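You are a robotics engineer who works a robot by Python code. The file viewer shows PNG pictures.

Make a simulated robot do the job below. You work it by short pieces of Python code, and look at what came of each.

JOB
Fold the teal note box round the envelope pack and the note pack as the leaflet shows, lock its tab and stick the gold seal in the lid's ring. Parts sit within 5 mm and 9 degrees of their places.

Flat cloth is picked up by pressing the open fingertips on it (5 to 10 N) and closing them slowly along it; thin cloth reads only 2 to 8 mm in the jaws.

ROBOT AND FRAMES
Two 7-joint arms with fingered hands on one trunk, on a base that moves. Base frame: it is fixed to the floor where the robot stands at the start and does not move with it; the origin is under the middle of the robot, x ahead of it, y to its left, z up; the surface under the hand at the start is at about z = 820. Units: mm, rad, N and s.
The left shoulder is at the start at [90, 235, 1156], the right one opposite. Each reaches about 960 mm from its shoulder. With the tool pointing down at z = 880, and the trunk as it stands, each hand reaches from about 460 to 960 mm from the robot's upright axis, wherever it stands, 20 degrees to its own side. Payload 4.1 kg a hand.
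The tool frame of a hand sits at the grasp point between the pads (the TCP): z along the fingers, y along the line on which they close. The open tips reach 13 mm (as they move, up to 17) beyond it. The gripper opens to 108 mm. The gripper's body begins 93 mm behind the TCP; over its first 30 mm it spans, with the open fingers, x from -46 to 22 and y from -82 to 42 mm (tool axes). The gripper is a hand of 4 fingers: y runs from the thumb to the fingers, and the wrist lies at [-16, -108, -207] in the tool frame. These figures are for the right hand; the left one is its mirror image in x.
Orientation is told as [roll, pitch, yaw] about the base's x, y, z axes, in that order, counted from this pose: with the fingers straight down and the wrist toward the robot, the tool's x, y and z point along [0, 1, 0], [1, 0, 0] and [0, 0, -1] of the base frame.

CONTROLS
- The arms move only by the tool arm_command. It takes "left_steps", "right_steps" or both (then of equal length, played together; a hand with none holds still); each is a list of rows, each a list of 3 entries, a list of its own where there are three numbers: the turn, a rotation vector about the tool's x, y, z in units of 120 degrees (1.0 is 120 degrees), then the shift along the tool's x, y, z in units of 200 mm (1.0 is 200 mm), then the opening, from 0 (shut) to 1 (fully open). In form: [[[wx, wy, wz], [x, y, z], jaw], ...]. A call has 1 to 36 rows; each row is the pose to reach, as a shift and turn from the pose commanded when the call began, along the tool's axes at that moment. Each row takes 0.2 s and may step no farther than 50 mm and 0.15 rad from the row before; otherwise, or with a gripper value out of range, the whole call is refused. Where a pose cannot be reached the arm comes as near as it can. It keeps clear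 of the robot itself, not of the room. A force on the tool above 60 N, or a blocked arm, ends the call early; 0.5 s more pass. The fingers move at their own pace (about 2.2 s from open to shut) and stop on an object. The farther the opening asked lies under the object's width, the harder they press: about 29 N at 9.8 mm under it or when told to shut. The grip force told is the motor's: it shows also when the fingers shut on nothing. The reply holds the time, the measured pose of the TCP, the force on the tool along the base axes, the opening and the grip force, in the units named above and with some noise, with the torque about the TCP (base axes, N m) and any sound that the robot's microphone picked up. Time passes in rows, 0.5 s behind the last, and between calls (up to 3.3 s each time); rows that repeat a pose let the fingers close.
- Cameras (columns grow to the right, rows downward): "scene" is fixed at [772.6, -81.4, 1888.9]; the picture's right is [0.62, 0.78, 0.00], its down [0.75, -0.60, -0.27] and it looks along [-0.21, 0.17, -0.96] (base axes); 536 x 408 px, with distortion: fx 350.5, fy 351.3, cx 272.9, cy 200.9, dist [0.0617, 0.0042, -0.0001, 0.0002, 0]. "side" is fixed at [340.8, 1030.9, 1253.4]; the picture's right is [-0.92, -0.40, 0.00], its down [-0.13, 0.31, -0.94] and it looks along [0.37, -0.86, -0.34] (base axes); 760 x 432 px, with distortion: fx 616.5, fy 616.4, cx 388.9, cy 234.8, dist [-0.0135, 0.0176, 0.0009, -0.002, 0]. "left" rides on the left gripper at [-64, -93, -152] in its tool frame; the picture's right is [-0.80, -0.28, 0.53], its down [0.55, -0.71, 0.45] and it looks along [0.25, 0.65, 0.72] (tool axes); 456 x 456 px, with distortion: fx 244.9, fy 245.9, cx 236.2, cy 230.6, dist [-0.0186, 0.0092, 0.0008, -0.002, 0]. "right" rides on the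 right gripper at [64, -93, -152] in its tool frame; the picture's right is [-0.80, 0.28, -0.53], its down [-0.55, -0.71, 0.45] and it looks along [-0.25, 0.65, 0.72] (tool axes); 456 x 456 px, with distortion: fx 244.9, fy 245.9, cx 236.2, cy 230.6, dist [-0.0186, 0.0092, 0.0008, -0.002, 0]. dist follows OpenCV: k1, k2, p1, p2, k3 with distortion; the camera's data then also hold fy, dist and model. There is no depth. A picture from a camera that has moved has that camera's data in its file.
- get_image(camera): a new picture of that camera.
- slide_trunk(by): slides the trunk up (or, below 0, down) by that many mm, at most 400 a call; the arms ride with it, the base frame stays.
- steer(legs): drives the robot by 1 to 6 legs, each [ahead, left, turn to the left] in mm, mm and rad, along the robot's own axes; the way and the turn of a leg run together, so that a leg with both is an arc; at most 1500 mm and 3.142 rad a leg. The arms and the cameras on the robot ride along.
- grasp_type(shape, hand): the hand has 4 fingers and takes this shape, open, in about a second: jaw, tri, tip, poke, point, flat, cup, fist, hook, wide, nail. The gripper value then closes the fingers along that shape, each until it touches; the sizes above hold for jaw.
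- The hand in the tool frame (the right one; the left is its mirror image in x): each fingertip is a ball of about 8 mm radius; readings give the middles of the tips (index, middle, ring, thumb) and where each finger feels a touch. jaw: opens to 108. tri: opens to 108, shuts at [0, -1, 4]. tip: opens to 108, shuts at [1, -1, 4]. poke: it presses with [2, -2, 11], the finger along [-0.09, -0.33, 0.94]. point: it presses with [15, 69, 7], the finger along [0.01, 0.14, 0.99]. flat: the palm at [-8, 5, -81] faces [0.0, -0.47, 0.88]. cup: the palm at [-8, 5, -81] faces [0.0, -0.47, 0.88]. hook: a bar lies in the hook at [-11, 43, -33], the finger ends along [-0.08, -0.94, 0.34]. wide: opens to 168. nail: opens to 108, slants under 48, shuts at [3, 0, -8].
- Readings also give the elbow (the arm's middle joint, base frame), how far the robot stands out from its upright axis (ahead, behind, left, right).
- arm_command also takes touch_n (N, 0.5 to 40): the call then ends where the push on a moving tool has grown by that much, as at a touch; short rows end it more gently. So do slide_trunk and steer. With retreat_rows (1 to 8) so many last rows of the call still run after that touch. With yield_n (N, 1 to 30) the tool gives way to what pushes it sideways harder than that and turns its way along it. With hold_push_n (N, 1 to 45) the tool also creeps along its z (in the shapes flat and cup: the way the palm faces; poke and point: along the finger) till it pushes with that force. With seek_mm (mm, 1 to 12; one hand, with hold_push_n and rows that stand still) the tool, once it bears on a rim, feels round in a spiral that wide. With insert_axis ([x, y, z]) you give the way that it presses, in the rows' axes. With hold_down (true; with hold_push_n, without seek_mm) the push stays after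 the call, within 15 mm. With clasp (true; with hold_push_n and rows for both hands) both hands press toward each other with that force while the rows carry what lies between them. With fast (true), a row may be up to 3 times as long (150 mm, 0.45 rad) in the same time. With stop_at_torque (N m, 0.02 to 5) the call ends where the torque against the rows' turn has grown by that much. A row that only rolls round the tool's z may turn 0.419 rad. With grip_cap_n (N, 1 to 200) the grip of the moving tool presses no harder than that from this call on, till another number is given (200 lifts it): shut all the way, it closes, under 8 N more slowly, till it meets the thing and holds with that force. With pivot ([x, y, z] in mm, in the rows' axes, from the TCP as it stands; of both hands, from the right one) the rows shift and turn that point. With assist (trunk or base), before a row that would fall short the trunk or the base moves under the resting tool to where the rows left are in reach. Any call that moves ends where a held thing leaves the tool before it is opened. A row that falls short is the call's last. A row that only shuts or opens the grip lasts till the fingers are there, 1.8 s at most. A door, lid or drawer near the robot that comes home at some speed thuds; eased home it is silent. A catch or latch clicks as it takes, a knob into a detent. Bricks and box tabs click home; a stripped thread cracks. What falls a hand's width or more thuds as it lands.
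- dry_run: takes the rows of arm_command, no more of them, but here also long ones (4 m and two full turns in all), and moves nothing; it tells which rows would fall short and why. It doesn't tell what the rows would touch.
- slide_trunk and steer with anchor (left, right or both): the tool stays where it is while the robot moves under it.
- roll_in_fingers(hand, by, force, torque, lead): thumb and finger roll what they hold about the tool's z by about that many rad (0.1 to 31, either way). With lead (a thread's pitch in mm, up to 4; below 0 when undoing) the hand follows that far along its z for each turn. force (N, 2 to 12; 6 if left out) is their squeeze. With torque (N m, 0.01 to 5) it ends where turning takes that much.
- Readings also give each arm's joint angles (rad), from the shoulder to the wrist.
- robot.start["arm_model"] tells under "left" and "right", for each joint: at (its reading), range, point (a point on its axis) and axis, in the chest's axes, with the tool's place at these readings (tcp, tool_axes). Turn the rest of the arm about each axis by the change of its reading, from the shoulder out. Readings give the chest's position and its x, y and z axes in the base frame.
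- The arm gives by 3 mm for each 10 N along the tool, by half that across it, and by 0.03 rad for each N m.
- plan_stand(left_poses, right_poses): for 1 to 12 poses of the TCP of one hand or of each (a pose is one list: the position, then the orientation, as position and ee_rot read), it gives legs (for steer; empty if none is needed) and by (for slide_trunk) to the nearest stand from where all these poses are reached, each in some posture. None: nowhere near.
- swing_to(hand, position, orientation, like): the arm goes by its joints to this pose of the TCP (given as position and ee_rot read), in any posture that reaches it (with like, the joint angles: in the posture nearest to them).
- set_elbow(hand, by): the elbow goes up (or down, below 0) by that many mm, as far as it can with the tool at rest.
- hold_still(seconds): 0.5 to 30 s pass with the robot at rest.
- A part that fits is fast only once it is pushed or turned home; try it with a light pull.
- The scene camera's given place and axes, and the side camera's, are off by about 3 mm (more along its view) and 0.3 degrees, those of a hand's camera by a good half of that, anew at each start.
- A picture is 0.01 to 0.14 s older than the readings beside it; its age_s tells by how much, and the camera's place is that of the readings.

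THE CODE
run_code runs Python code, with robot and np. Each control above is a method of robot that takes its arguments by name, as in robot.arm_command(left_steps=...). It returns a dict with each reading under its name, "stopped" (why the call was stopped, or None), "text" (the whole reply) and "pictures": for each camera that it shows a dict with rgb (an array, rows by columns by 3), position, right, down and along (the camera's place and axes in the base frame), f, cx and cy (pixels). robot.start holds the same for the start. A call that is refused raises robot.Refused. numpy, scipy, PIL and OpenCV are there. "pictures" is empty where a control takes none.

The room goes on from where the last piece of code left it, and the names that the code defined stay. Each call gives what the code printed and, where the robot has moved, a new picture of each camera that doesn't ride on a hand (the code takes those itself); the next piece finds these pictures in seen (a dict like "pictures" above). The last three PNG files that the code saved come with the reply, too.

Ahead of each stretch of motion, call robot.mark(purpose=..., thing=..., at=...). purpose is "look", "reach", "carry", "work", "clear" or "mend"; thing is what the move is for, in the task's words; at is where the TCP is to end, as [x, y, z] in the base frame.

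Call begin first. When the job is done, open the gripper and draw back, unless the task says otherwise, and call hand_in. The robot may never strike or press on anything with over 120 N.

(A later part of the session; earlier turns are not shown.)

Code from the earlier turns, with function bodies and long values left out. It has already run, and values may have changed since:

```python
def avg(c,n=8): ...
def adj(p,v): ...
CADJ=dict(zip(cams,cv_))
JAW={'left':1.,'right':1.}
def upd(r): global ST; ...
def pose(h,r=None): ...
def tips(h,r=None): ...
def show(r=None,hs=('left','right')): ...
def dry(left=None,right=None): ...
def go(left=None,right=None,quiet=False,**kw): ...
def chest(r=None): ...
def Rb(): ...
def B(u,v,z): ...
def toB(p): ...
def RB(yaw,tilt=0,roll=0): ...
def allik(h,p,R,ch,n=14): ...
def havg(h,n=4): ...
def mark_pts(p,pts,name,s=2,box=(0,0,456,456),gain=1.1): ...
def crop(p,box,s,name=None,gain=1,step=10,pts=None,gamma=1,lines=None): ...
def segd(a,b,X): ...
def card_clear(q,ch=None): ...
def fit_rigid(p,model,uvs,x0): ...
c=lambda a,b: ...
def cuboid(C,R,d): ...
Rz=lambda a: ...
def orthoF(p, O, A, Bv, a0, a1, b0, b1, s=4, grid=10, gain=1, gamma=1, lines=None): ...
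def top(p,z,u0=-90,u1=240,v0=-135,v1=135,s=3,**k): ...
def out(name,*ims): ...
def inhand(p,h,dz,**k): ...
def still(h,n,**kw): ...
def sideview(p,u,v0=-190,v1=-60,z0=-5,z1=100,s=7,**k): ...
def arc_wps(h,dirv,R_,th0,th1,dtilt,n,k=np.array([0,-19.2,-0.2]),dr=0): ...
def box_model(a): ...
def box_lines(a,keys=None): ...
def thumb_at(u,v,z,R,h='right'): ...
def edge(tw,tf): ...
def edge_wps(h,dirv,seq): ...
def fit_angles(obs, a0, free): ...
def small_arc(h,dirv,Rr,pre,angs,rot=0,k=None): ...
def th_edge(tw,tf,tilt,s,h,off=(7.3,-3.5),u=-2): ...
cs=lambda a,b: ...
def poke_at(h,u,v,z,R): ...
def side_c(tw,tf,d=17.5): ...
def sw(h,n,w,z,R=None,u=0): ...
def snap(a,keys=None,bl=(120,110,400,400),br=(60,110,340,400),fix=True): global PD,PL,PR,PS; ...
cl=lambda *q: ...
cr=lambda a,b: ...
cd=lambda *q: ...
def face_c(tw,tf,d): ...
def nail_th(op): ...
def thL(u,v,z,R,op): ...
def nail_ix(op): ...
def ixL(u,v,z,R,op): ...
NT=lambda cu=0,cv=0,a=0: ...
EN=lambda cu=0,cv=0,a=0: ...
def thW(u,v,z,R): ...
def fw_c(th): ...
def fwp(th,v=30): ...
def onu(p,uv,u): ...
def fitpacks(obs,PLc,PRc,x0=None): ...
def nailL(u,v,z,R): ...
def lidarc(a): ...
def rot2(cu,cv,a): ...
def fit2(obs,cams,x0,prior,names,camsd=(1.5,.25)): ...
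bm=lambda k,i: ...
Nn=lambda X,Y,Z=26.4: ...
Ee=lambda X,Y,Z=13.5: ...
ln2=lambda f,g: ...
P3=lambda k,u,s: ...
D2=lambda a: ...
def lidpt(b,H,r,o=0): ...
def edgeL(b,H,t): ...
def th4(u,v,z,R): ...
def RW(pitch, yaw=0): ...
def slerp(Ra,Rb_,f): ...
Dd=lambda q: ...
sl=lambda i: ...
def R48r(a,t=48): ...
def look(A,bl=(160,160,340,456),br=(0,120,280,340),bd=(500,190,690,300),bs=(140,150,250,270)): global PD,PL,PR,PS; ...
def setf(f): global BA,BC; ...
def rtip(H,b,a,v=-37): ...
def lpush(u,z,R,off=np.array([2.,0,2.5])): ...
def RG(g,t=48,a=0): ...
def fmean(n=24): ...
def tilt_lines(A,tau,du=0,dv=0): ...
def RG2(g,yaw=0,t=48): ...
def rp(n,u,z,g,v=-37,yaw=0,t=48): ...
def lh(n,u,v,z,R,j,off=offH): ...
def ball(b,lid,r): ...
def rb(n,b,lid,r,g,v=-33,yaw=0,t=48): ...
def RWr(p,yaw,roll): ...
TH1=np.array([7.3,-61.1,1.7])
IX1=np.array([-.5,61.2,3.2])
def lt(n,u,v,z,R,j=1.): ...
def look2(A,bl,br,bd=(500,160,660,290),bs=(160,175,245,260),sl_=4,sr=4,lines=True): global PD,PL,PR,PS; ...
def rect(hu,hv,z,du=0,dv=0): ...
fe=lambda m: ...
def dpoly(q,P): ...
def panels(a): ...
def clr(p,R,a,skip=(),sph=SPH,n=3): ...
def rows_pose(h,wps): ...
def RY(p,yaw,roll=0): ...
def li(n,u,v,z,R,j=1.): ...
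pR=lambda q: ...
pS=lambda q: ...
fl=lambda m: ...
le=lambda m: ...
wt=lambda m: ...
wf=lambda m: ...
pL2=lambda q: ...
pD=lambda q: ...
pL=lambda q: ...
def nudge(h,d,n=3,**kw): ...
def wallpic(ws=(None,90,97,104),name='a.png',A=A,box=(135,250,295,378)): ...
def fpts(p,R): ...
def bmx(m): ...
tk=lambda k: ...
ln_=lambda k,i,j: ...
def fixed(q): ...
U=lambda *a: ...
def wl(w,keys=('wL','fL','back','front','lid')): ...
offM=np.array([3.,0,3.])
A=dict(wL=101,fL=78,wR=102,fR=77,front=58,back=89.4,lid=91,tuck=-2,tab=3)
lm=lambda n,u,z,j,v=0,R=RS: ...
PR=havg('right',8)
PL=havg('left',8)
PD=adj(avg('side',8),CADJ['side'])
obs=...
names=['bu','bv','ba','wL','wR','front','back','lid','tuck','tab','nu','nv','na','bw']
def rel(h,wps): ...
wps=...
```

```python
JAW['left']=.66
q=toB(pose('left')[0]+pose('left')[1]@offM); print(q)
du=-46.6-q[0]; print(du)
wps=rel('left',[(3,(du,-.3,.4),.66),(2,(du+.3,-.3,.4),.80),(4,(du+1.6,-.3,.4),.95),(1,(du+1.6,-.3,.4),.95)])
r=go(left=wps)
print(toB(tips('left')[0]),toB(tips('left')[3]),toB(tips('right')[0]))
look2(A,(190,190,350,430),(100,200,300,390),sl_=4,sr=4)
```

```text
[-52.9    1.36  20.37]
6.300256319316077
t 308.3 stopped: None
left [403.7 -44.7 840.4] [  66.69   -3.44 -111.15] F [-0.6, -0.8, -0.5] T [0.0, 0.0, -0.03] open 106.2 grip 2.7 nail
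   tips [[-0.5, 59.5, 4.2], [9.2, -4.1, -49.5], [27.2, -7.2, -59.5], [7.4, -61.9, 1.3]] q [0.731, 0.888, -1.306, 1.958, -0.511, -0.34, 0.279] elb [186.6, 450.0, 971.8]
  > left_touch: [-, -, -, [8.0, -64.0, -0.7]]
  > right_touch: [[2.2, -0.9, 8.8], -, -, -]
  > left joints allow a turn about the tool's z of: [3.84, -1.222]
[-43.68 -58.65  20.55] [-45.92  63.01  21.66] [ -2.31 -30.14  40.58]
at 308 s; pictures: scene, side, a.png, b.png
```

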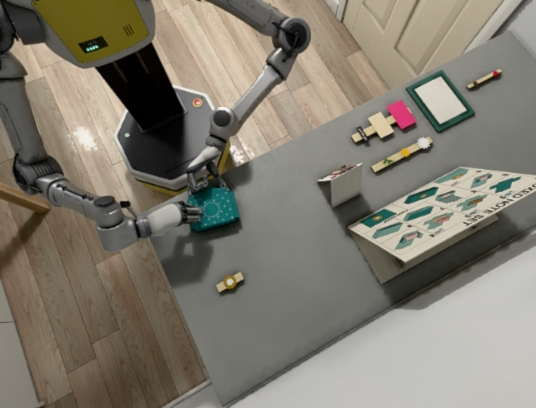

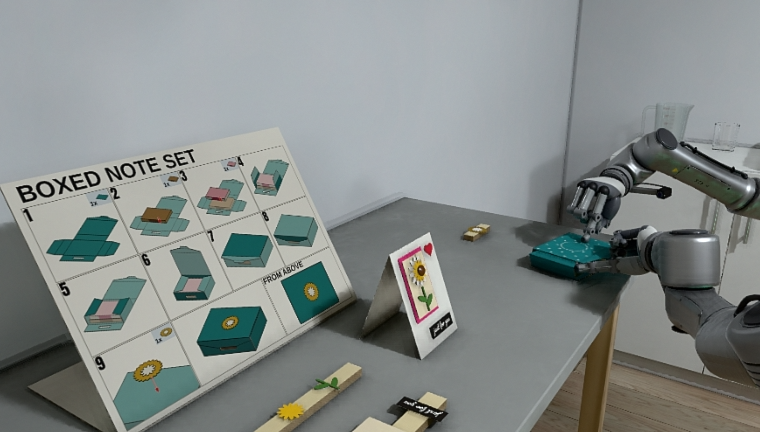

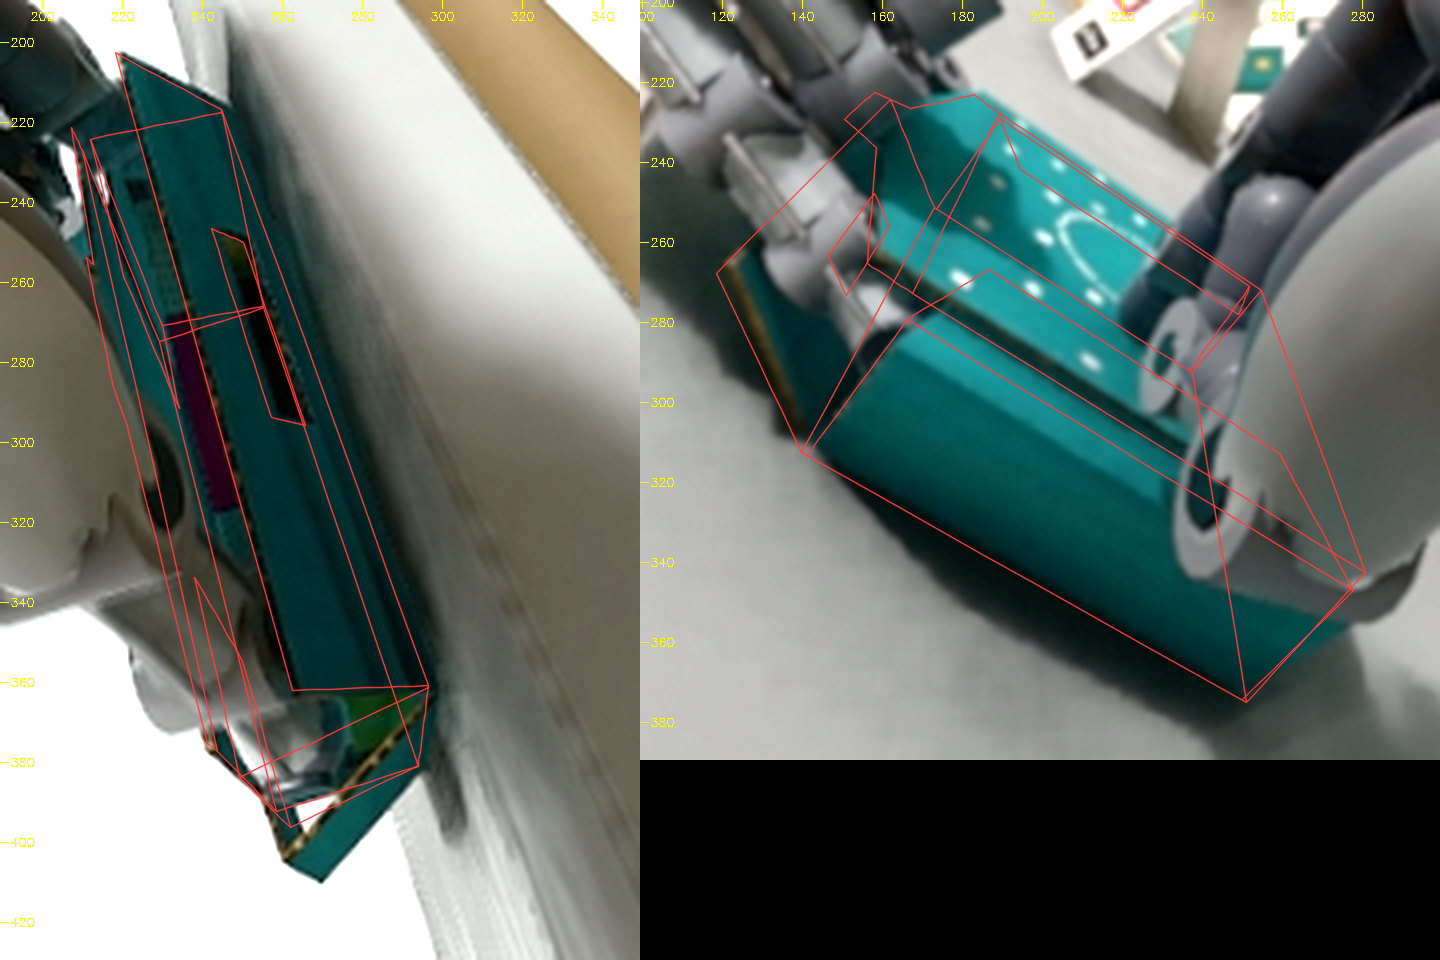

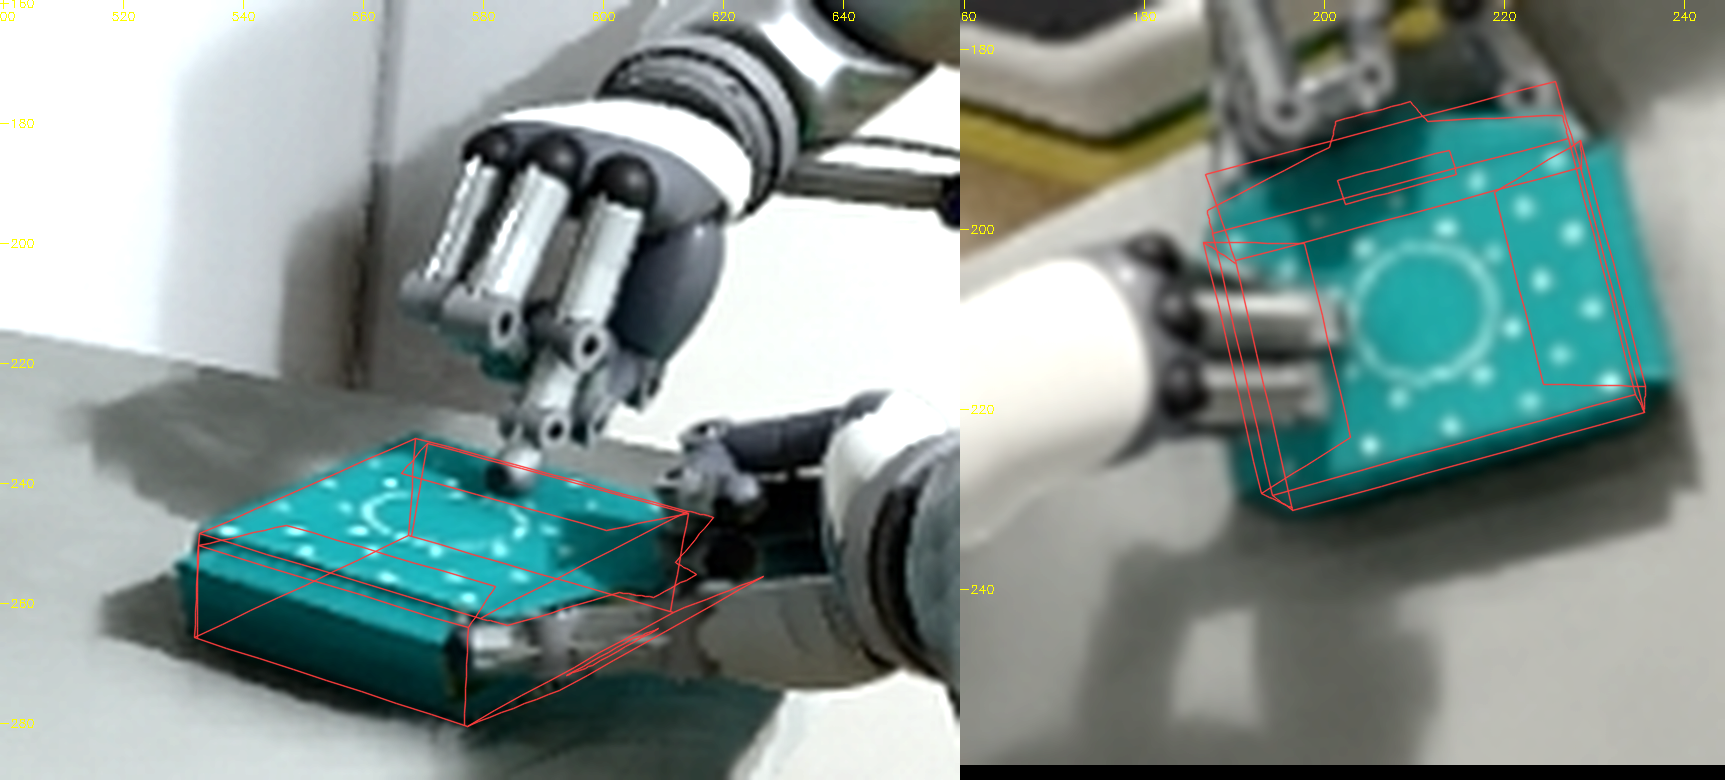

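```python
wps=rel('left',[(3,(-2.2,0,0),.88),(5,(-4,0,0),.76),(1,(-4,0,0),.76)])
robot.mark(purpose='mend',thing='side walls of the note box (let them back upright)',at=list(map(float,wps[-1][1])))
r=go(left=wps)
print(toB(tips('left')[0]),toB(tips('left')[3]),toB(tips('right')[0]))
look2(A,(190,190,350,430),(100,200,300,390),sl_=4,sr=4)
```

```text
t 311.2 stopped: stopped in row 9 (left hand): the held thing left the tool; the commanded pose is now the measured one
left [398.7 -43.3 841.7] [  66.69   -3.44 -111.04] F [0.5, 0.2, -0.4] T [0.01, -0.03, -0.04] open 80.6 grip 0.0 nail
   tips [[-0.9, 47.6, 4.0], [9.2, -4.1, -49.5], [26.9, -7.8, -59.7], [5.3, -48.4, 2.0]] q [0.728, 0.894, -1.309, 1.97, -0.513, -0.349, 0.278] elb [185.7, 451.9, 974.8]
  > right_touch: [[2.2, -1.1, 9.4], -, -, -]
  > left joints allow a turn about the tool's z of: [3.665, -1.222]
  > stopped in row 9 (left hand): the held thing left the tool; the commanded pose is now the measured one
[-49.35 -47.41  20.85] [-51.06  48.8   21.57] [ -2.34 -30.59  40.38]
at 311 s; pictures: scene, side, a.png, b.png
```

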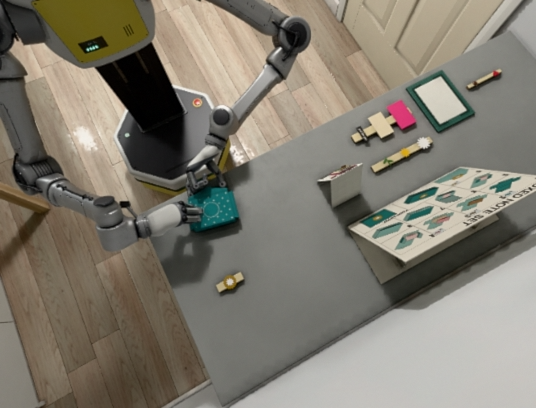

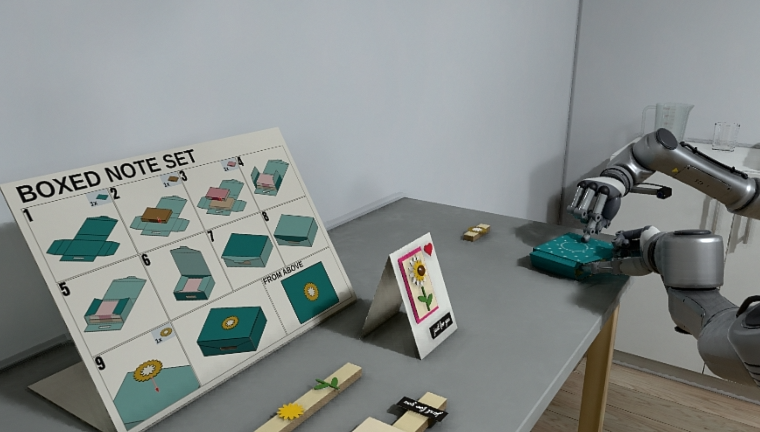

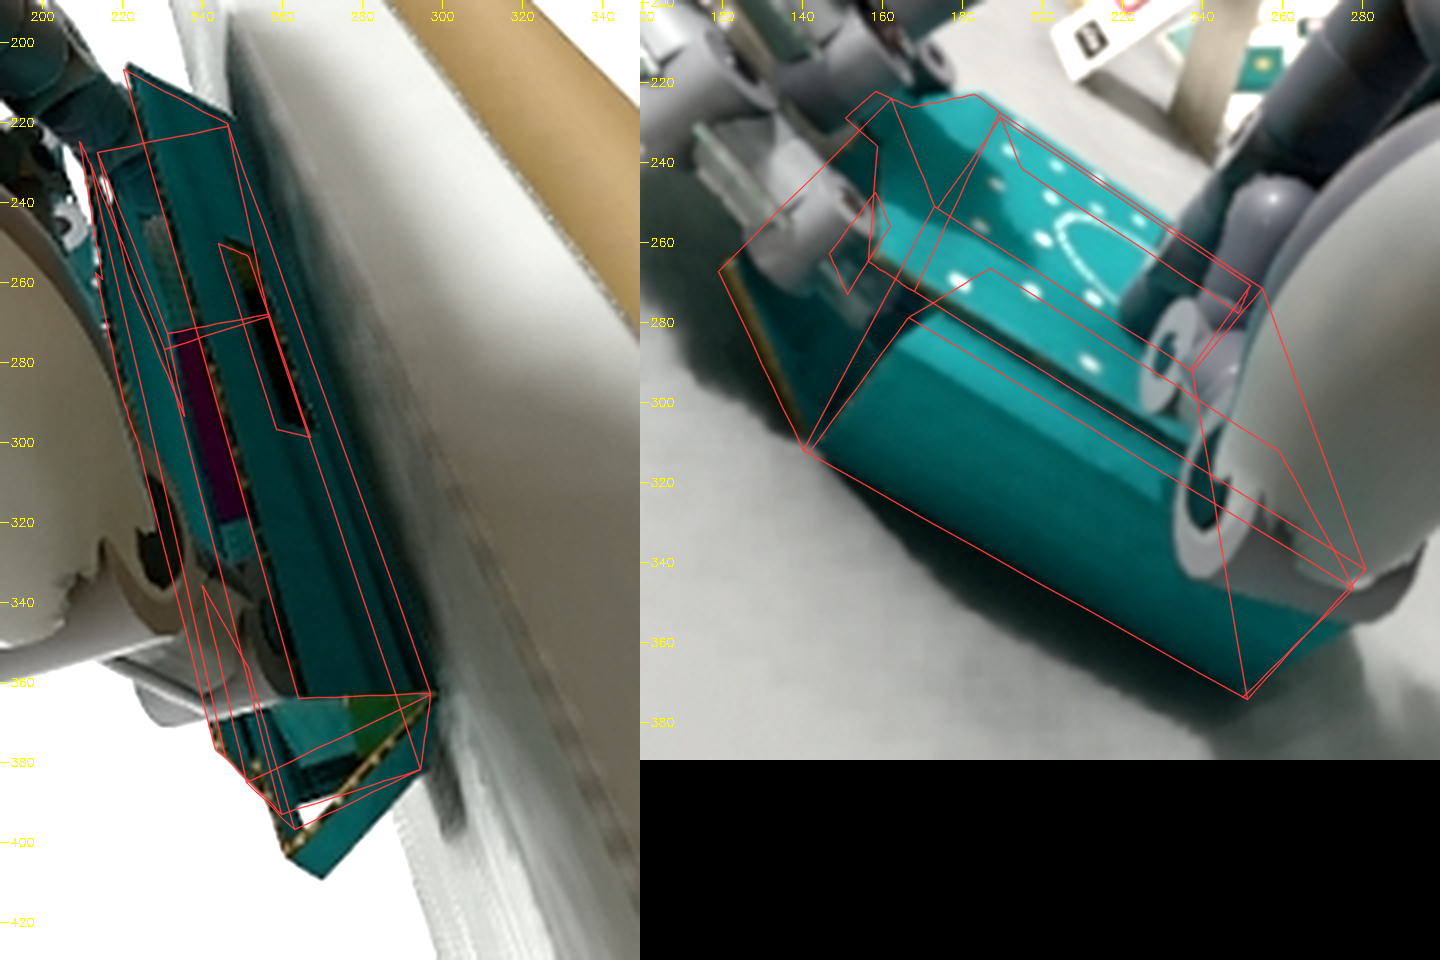

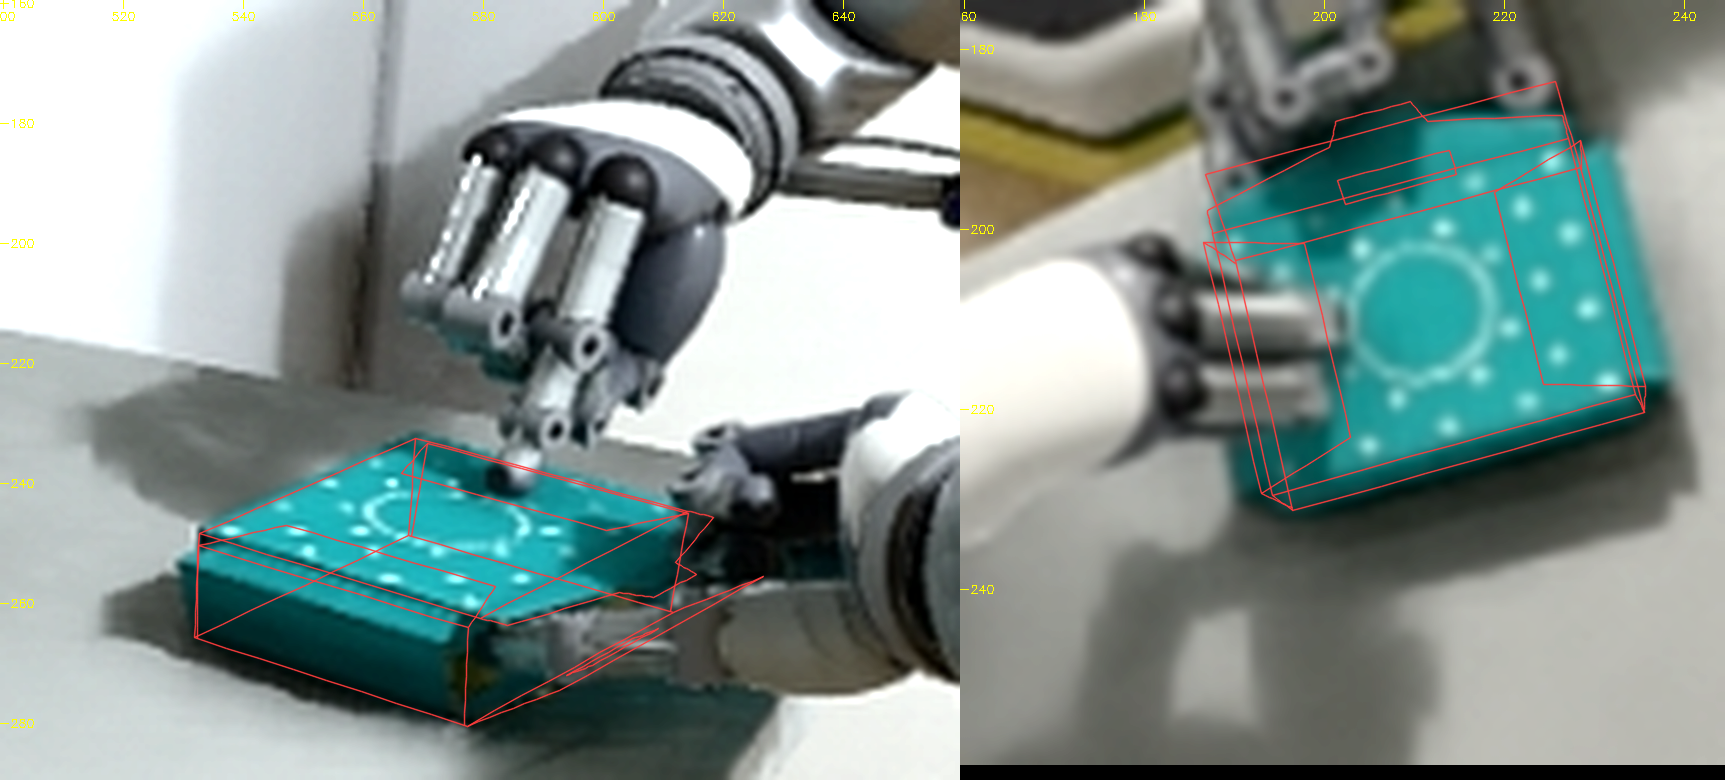

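```python
JAW['left']=.76
A=dict(wL=62,fL=110,wR=65,fR=108,front=56,back=87,lid=93,tuck=-2,tab=3)
RLw=RY(60,-32)
pre=[lm(3,-63,24.8,.78),lm(3,-77,34,.9)]
wps=pre+[lt(4,-72,92,33,RY(63,-14)),lt(4,-30,99,23,RLw),lt(2,-20,92,21,RLw)]
for p,R in rows_pose('left',wps): print(toB(p+R@IX1).round(0),toB(p+R@TH1).round(0),clr(p,R,A,n=4))
dry(wps,None)
w=lt(1,-20,70.8,21,RLw); print(clr(w[1],RLw,dict(A,wL=90,fL=90),n=8)); print(toB(w[1]+RLw@[-64,-93,-152.]),toB(w[1]+RLw@[16,-108,-207.]))
```

```text
[-53. -61.  23.] [-54.  61.  23.] [(-9.0, 'thd', 'front'), (-4.3, 'ixDIP', 'front'), (-2.8, 'thtip', 'front'), (-1.1, 'ixtip', 'front')]
[-58. -61.  24.] [-59.  61.  24.] [(-6.3, 'thtip', 'front'), (-4.8, 'ixtip', 'front'), (-3.9, 'thd', 'front'), (0.8, 'ixDIP', 'front')]
[-63. -61.  25.] [-64.  61.  26.] [(-8.6, 'thtip', 'front'), (-8.0, 'ixtip', 'front'), (1.4, 'thd', 'front'), (3.1, 'thtip', 'tuck')]
[-68. -62.  28.] [-69.  61.  29.] [(-4.4, 'ixtip', 'front'), (-4.1, 'thtip', 'front'), (5.9, 'thtip', 'tuck'), (6.6, 'ixtip', 'tuck')]
[-74. -62.  32.] [-75.  60.  33.] [(2.0, 'ixtip', 'front'), (2.5, 'thtip', 'front'), (10.2, 'thtip', 'tuck'), (10.8, 'ixtip', 'tuck')]
[-77. -61.  34.] [-78.  61.  35.] [(5.7, 'ixtip', 'front'), (6.3, 'thtip', 'front'), (13.3, 'ixtip', 'tuck'), (13.5, 'thtip', 'tuck')]
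[-81. -55.  33.] [-79.  67.  35.] [(7.6, 'thtip', 'front'), (9.1, 'ixtip', 'front'), (15.6, 'ixtip', 'tuck'), (15.7, 'thtip', 'tuck')]
[-89. -44.  31.] [-78.  78.  35.] [(12.5, 'thtip', 'front'), (16.4, 'ixtip', 'front'), (19.1, 'thtip', 'tuck'), (20.2, 'thd', 'front')]
[-98. -33.  28.] [-76.  87.  34.] [(19.1, 'thtip', 'front'), (22.1, 'ixtip', 'table'), (23.9, 'thtip', 'fL'), (23.9, 'thtip', 'tuck')]
[-104.  -26.   25.] [-72.  92.  33.] [(20.9, 'ixtip', 'table'), (22.2, 'thtip', 'fL'), (22.2, 'thtip', 'front'), (22.2, 'thtip', 'wL')]
[-106.  -21.   23.] [-63.  94.  31.] [(16.0, 'thtip', 'fL'), (16.0, 'thtip', 'wL'), (18.9, 'ixtip', 'table'), (22.6, 'thtip', 'front')]
[-104.  -14.   20.] [-50.  96.  28.] [(10.4, 'thtip', 'fL'), (10.4, 'thtip', 'wL'), (15.2, 'ixtip', 'table'), (16.5, 'thd', 'fL')]
[-101.   -7.   17.] [-38.  97.  25.] [(11.3, 'ixtip', 'table'), (11.6, 'thtip', 'fL'), (11.6, 'thtip', 'wL'), (12.6, 'thd', 'fL')]
[-97.  -3.  15.] [-30.  99.  23.] [(9.1, 'ixtip', 'table'), (13.6, 'thtip', 'fL'), (13.6, 'thtip', 'wL'), (14.1, 'thd', 'fL')]
[-91.  -6.  14.] [-24.  96.  22.] [(7.8, 'ixtip', 'table'), (11.0, 'thtip', 'fL'), (11.0, 'thtip', 'wL'), (11.1, 'thd', 'fL')]
[-87. -10.  13.] [-20.  92.  21.] [(7.1, 'ixtip', 'table'), (7.2, 'thd', 'fL'), (7.2, 'thd', 'wL'), (7.6, 'thtip', 'fL')]
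{'left_steps': (16, array([11.38,  0.1 ]))}
every row is in reach
left fingertips at the last pose, as now bent (base frame): [[375.0, -33.0, 834.0], [393.0, 31.0, 870.0], [397.0, 33.0, 890.0], [455.0, 22.0, 840.0]]
[(-0.4, 'thtip', 'wL'), (0.7, 'thd', 'wL'), (2.0, 'thIP', 'fL'), (2.0, 'thIP', 'wL'), (2.2, 'thd', 'fL'), (2.3, 'thIP', 'lid'), (2.5, 'thIP', 'tuck'), (3.3, 'thd', 'lid')]
[-146.21  187.28   36.1 ] [-144.73  204.05  132.88]
at 311 s; pictures: scene, side
```

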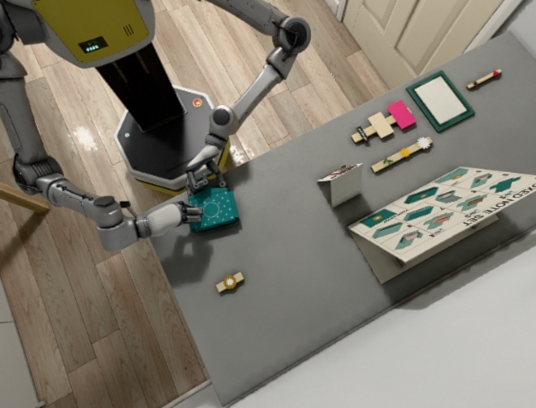

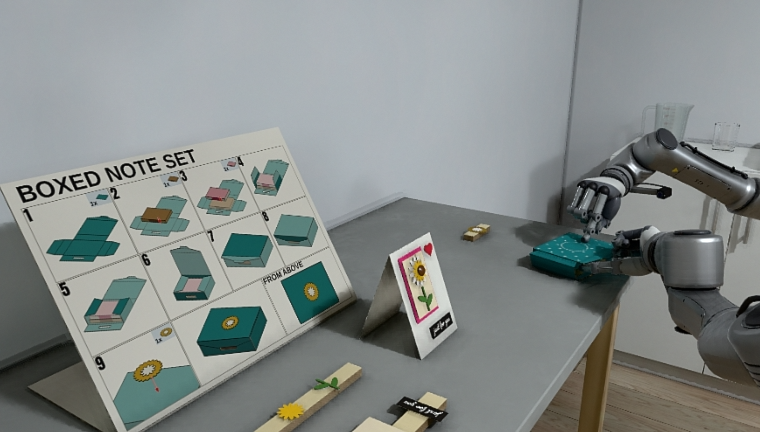

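```python
wps=pre+[lt(4,-72,92,33,RY(63,-14)),lt(4,-30,98,23,RLw),lt(2,-20,89,21.5,RLw),lt(5,-20,73.5,21.5,RLw)]
robot.mark(purpose='mend',thing='left side wall of the note box (push upright)',at=list(map(float,wps[-1][1])))
r=go(left=wps)
print(toB(tips('left')[0]),toB(tips('left')[3]),toB(tips('right')[0]))
A.update(wL=86,fL=93)
look2(A,(170,170,350,410),(100,200,300,390),sl_=4,sr=4)
```

```text
t 315.6 stopped: None
left [407.7 -18.9 838.4] [  59.7     0.29 -144.39] F [-0.1, 1.2, 0.1] T [-0.01, 0.0, 0.07] open 105.5 grip 0.0 nail
   tips [[0.2, 60.8, 3.6], [9.2, -4.1, -49.5], [26.9, -7.8, -59.7], [6.5, -59.8, 2.2]] q [0.944, 0.993, -1.398, 1.663, -0.405, 0.524, 0.175] elb [219.0, 456.1, 1046.9]
  > right_touch: [[1.5, -2.2, 8.9], -, -, -]
  > left joints allow a turn about the tool's z of: [3.316, -2.443]
[-84.26 -27.13  15.15] [-18.77  74.12  21.9 ] [ -2.56 -30.57  40.58]
at 316 s; pictures: scene, side, a.png, b.png
```

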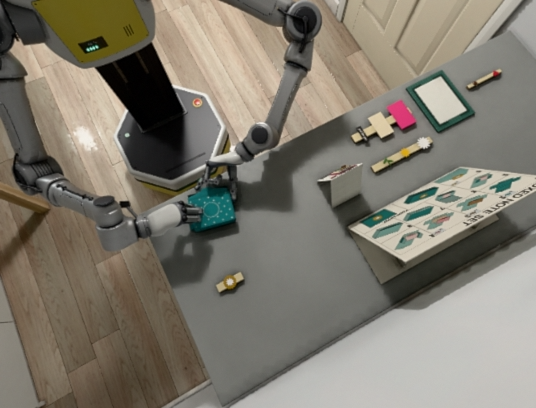

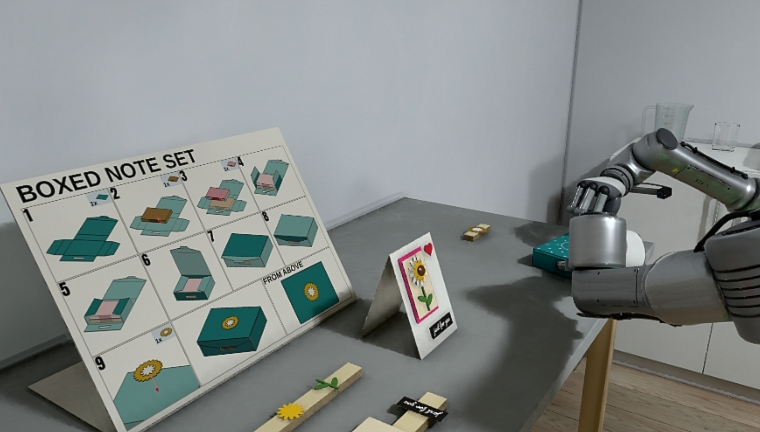

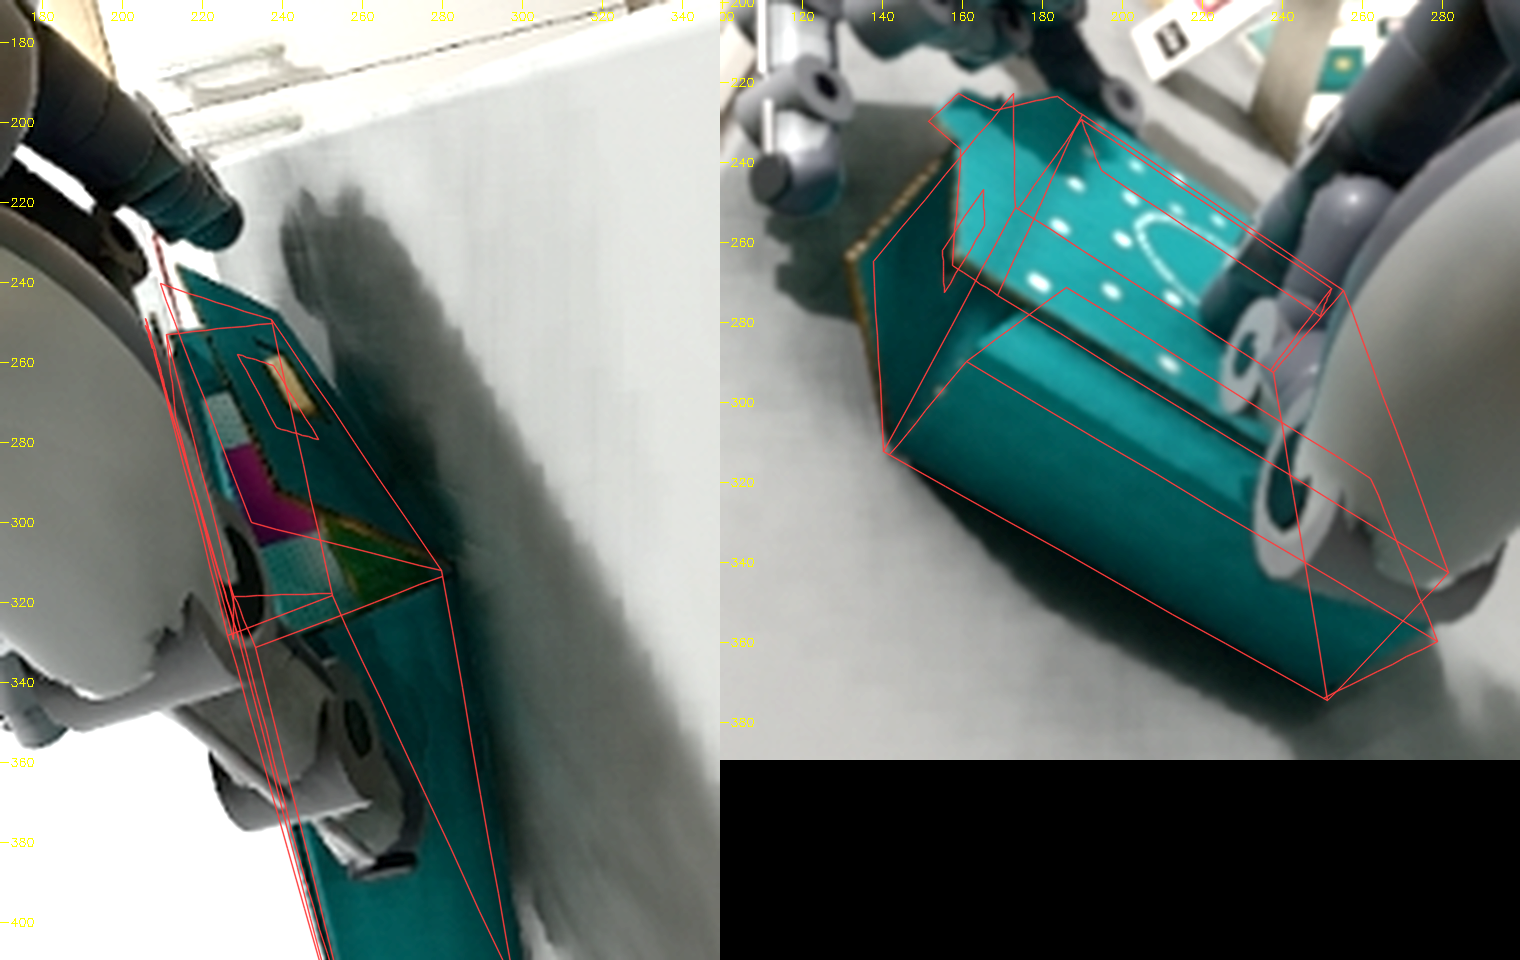

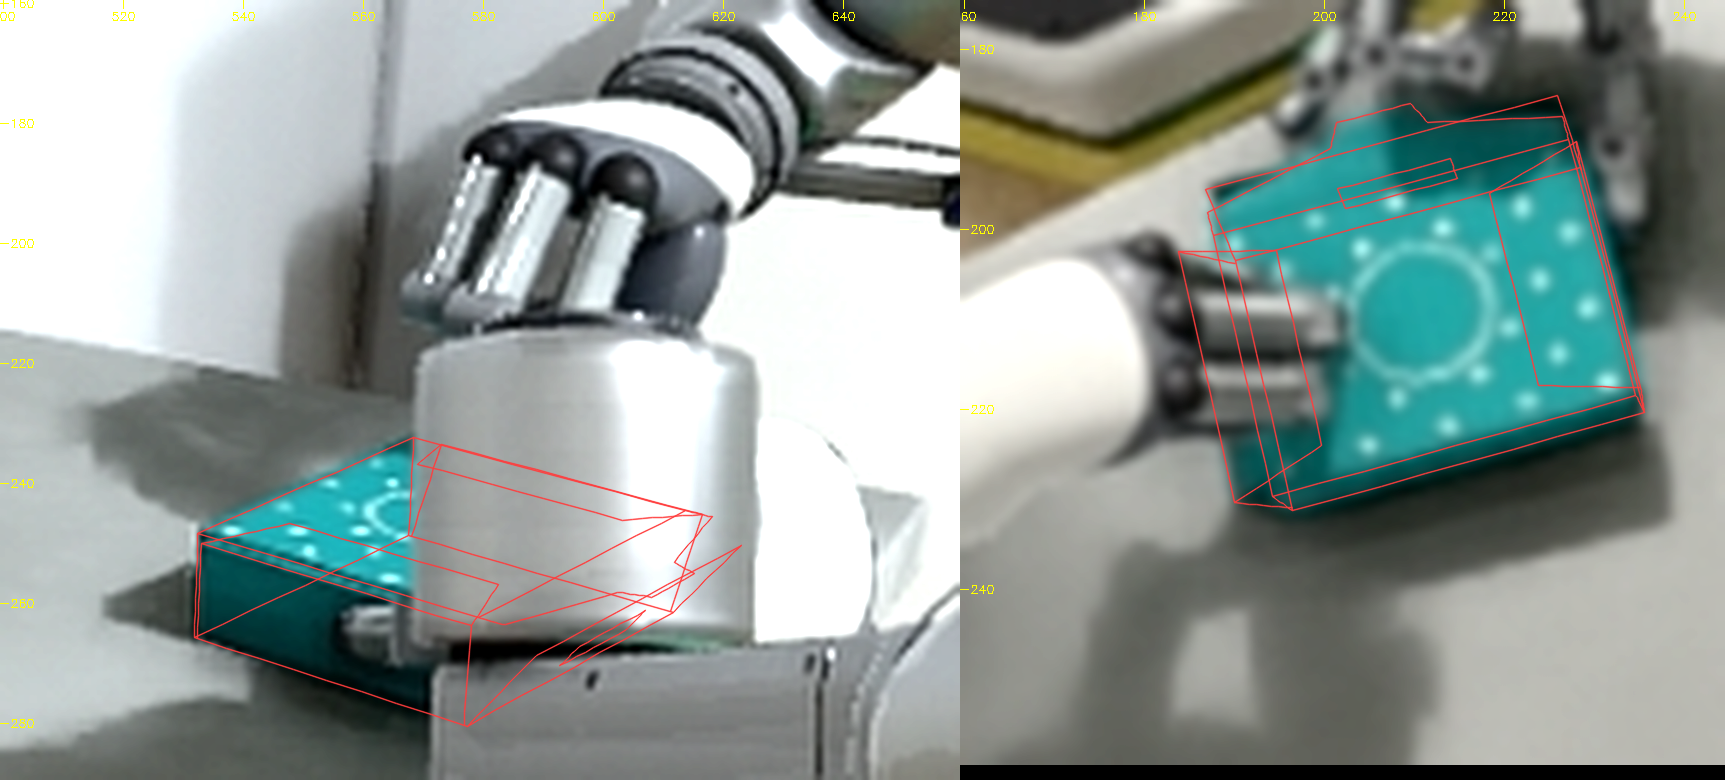

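```python
s=nudge('left',(0,-2.7,0),2); r=upd(robot.arm_command(left_steps=s)); show(r,['left'])
print(toB(tips('left')[3]))
PL=havg('left',8);PD=adj(avg('side',8),CADJ['side']);PS=adj(avg('scene',8),CADJ['scene'])
A.update(front=49,wL=90,fL=90)
out('a.png',crop(PL,(205,230,305,350),7,None,2.4,10,gamma=.75),crop(PL,(205,230,305,350),7,None,2.4,10,gamma=.75,lines=box_lines(A)))
out('b.png',crop(PD,(524,240,554,275),16,None,2.6,10,gamma=.75),crop(PD,(524,240,554,275),16,None,2.6,10,gamma=.75,lines=wl(90)),crop(PS,(215,180,245,230),12,None,1.8,10,gamma=.8))
```

```text
t 316.2 stopped: None
left [404.7 -22.  838.1] [  59.7     0.29 -144.39] F [0.7, -0.1, -0.4] T [0.0, 0.0, 0.0] open 105.5 grip 0.1 nail
   tips [[0.2, 60.8, 3.6], [9.2, -4.1, -49.5], [26.9, -7.8, -59.7], [6.5, -59.8, 2.2]] q [0.948, 0.99, -1.401, 1.665, -0.407, 0.517, 0.178] elb [222.3, 455.5, 1048.0]
  > right_touch: [[1.7, -1.3, 9.3], -, -, -]
  > left joints allow a turn about the tool's z of: [3.316, -2.443]
[-20.37  70.11  21.6 ]
at 316 s; pictures: scene, side, a.png, b.png
```

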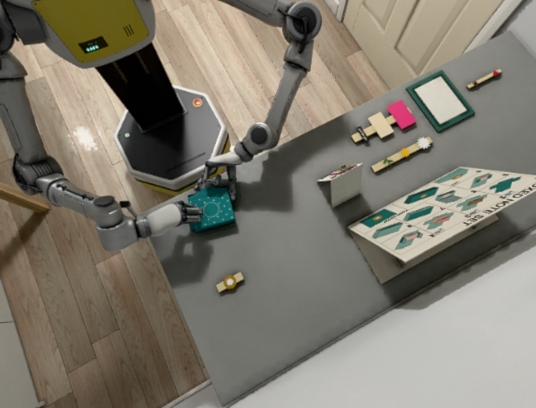

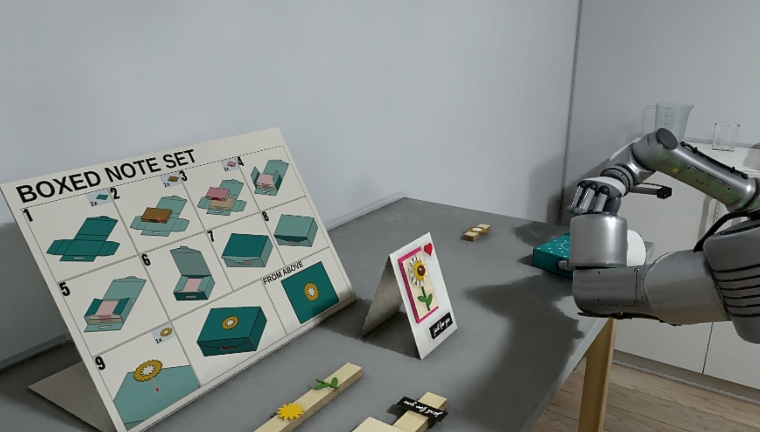

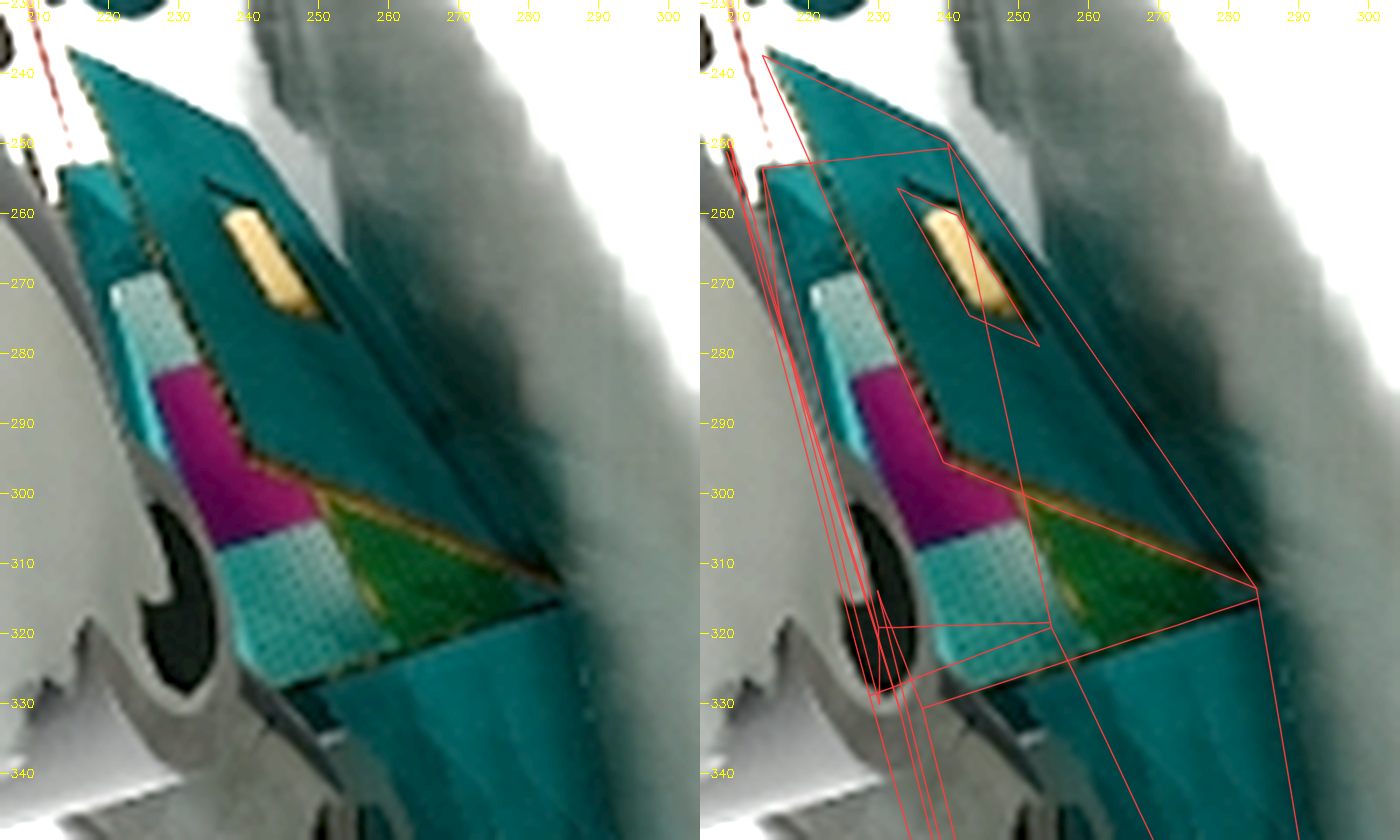

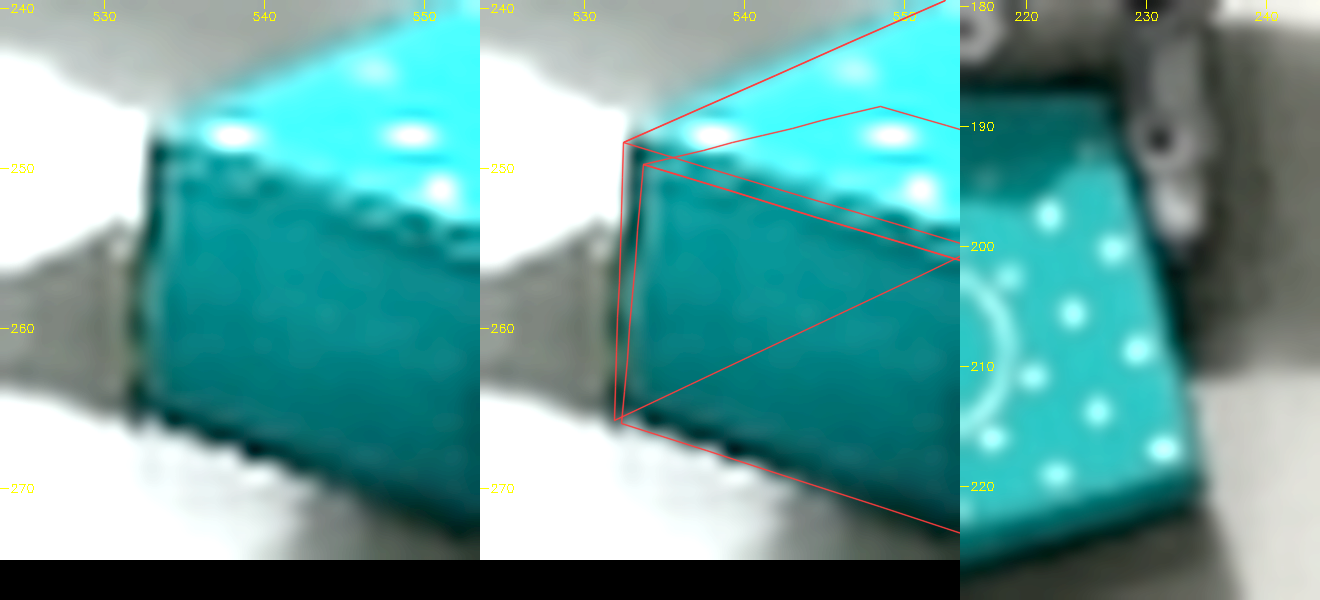

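```python
RBk=RY(58,44.6)
wps=[lt(2,-27,80,23,RY(60,-30)),lt(4,-78,80,28,RY(62,-14)),li(3,-104,-66,21,RY(62,6)),li(4,-72,-100,20,RY(60,30)),li(4,-24,-92,19,RBk),li(5,-20,-72.5,19,RBk)]
for p,R in rows_pose('left',wps): print(toB(p+R@IX1).round(0),toB(p+R@TH1).round(0),clr(p,R,A,n=3))
dry(wps,None)
```

```text
[-88. -28.  15.] [-23.  75.  23.] [(4.1, 'thtip', 'wL'), (5.1, 'thd', 'wL'), (5.6, 'thd', 'fL')]
[-90. -25.  15.] [-27.  80.  23.] [(8.8, 'thtip', 'wL'), (9.1, 'ixtip', 'table'), (9.5, 'thd', 'wL')]
[-94. -25.  17.] [-35.  82.  24.] [(10.2, 'ixtip', 'table'), (10.5, 'thtip', 'wL'), (10.8, 'thd', 'wL')]
[-100.  -29.   18.] [-48.  82.  26.] [(11.1, 'thtip', 'wL'), (11.4, 'thd', 'tuck'), (12.0, 'thtip', 'fL')]
[-106.  -33.   20.] [-63.  81.  27.] [(10.6, 'thtip', 'front'), (11.3, 'thd', 'front'), (13.3, 'thtip', 'tuck')]
[-110.  -38.   20.] [-78.  80.  28.] [(11.7, 'thtip', 'front'), (18.7, 'thd', 'front'), (20.6, 'thtip', 'table')]
[-111.  -46.   21.] [-92.  75.  28.] [(18.4, 'thtip', 'front'), (20.9, 'thtip', 'table'), (23.1, 'ixtip', 'table')]
[-109.  -56.   21.] [-105.   66.   29.] [(21.2, 'thtip', 'table'), (23.5, 'ixtip', 'table'), (25.9, 'thd', 'table')]
[-104.  -66.   21.] [-114.   56.   29.] [(21.4, 'thtip', 'table'), (21.8, 'ixtip', 'table'), (28.7, 'ixtip', 'front')]
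[-97. -75.  21.] [-121.   45.   28.] [(18.6, 'ixtip', 'table'), (23.2, 'thtip', 'table'), (23.8, 'ixtip', 'front')]
[-88. -86.  21.] [-125.   31.   28.] [(15.6, 'ixtip', 'table'), (23.2, 'ixtip', 'front'), (26.3, 'thtip', 'table')]
[-79. -95.  20.] [-128.   17.   28.] [(14.0, 'ixtip', 'table'), (26.0, 'ixDIP', 'table'), (26.7, 'ixtip', 'front')]
[ -72. -100.   20.] [-131.    7.   28.] [(13.6, 'ixtip', 'table'), (23.3, 'ixDIP', 'table'), (29.4, 'ixtip', 'fR')]
[ -62. -101.   20.] [-129.    1.   27.] [(13.3, 'ixtip', 'table'), (21.2, 'ixDIP', 'table'), (23.3, 'ixtip', 'fR')]
[-46. -98.  19.] [-122.   -2.   27.] [(13.0, 'ixtip', 'table'), (16.4, 'ixtip', 'fR'), (16.4, 'ixtip', 'wR')]
[-32. -95.  19.] [-114.   -3.   27.] [(12.7, 'ixtip', 'table'), (13.3, 'ixtip', 'fR'), (13.3, 'ixtip', 'wR')]
[-24. -92.  19.] [-108.   -3.   26.] [(11.0, 'ixtip', 'wR'), (11.1, 'ixtip', 'fR'), (12.6, 'ixtip', 'table')]
[-21. -89.  19.] [-105.   -0.   26.] [(8.4, 'ixtip', 'wR'), (8.7, 'ixtip', 'fR'), (12.6, 'ixDIP', 'fR')]
[-20. -84.  19.] [-104.    5.   26.] [(3.9, 'ixtip', 'wR'), (5.0, 'ixtip', 'fR'), (7.7, 'ixDIP', 'fR')]
[-20. -79.  19.] [-104.   10.   26.] [(-1.0, 'ixtip', 'wR'), (2.2, 'ixDIP', 'fR'), (2.2, 'ixDIP', 'wR')]
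[-20. -74.  19.] [-104.   15.   26.] [(-5.0, 'ixtip', 'wR'), (-2.1, 'ixDIP', 'fR'), (-2.1, 'ixDIP', 'wR')]
[-20. -72.  19.] [-104.   17.   26.] [(-6.7, 'ixtip', 'wR'), (-3.9, 'ixDIP', 'fR'), (-3.9, 'ixDIP', 'wR')]
{'left_steps': (22, array([12.73,  0.12]))}
every row is in reach
left fingertips at the last pose, as now bent (base frame): [[402.0, -124.0, 841.0], [339.0, -79.0, 877.0], [340.0, -74.0, 897.0], [359.0, -10.0, 847.0]]
at 316 s; pictures: scene, side
```

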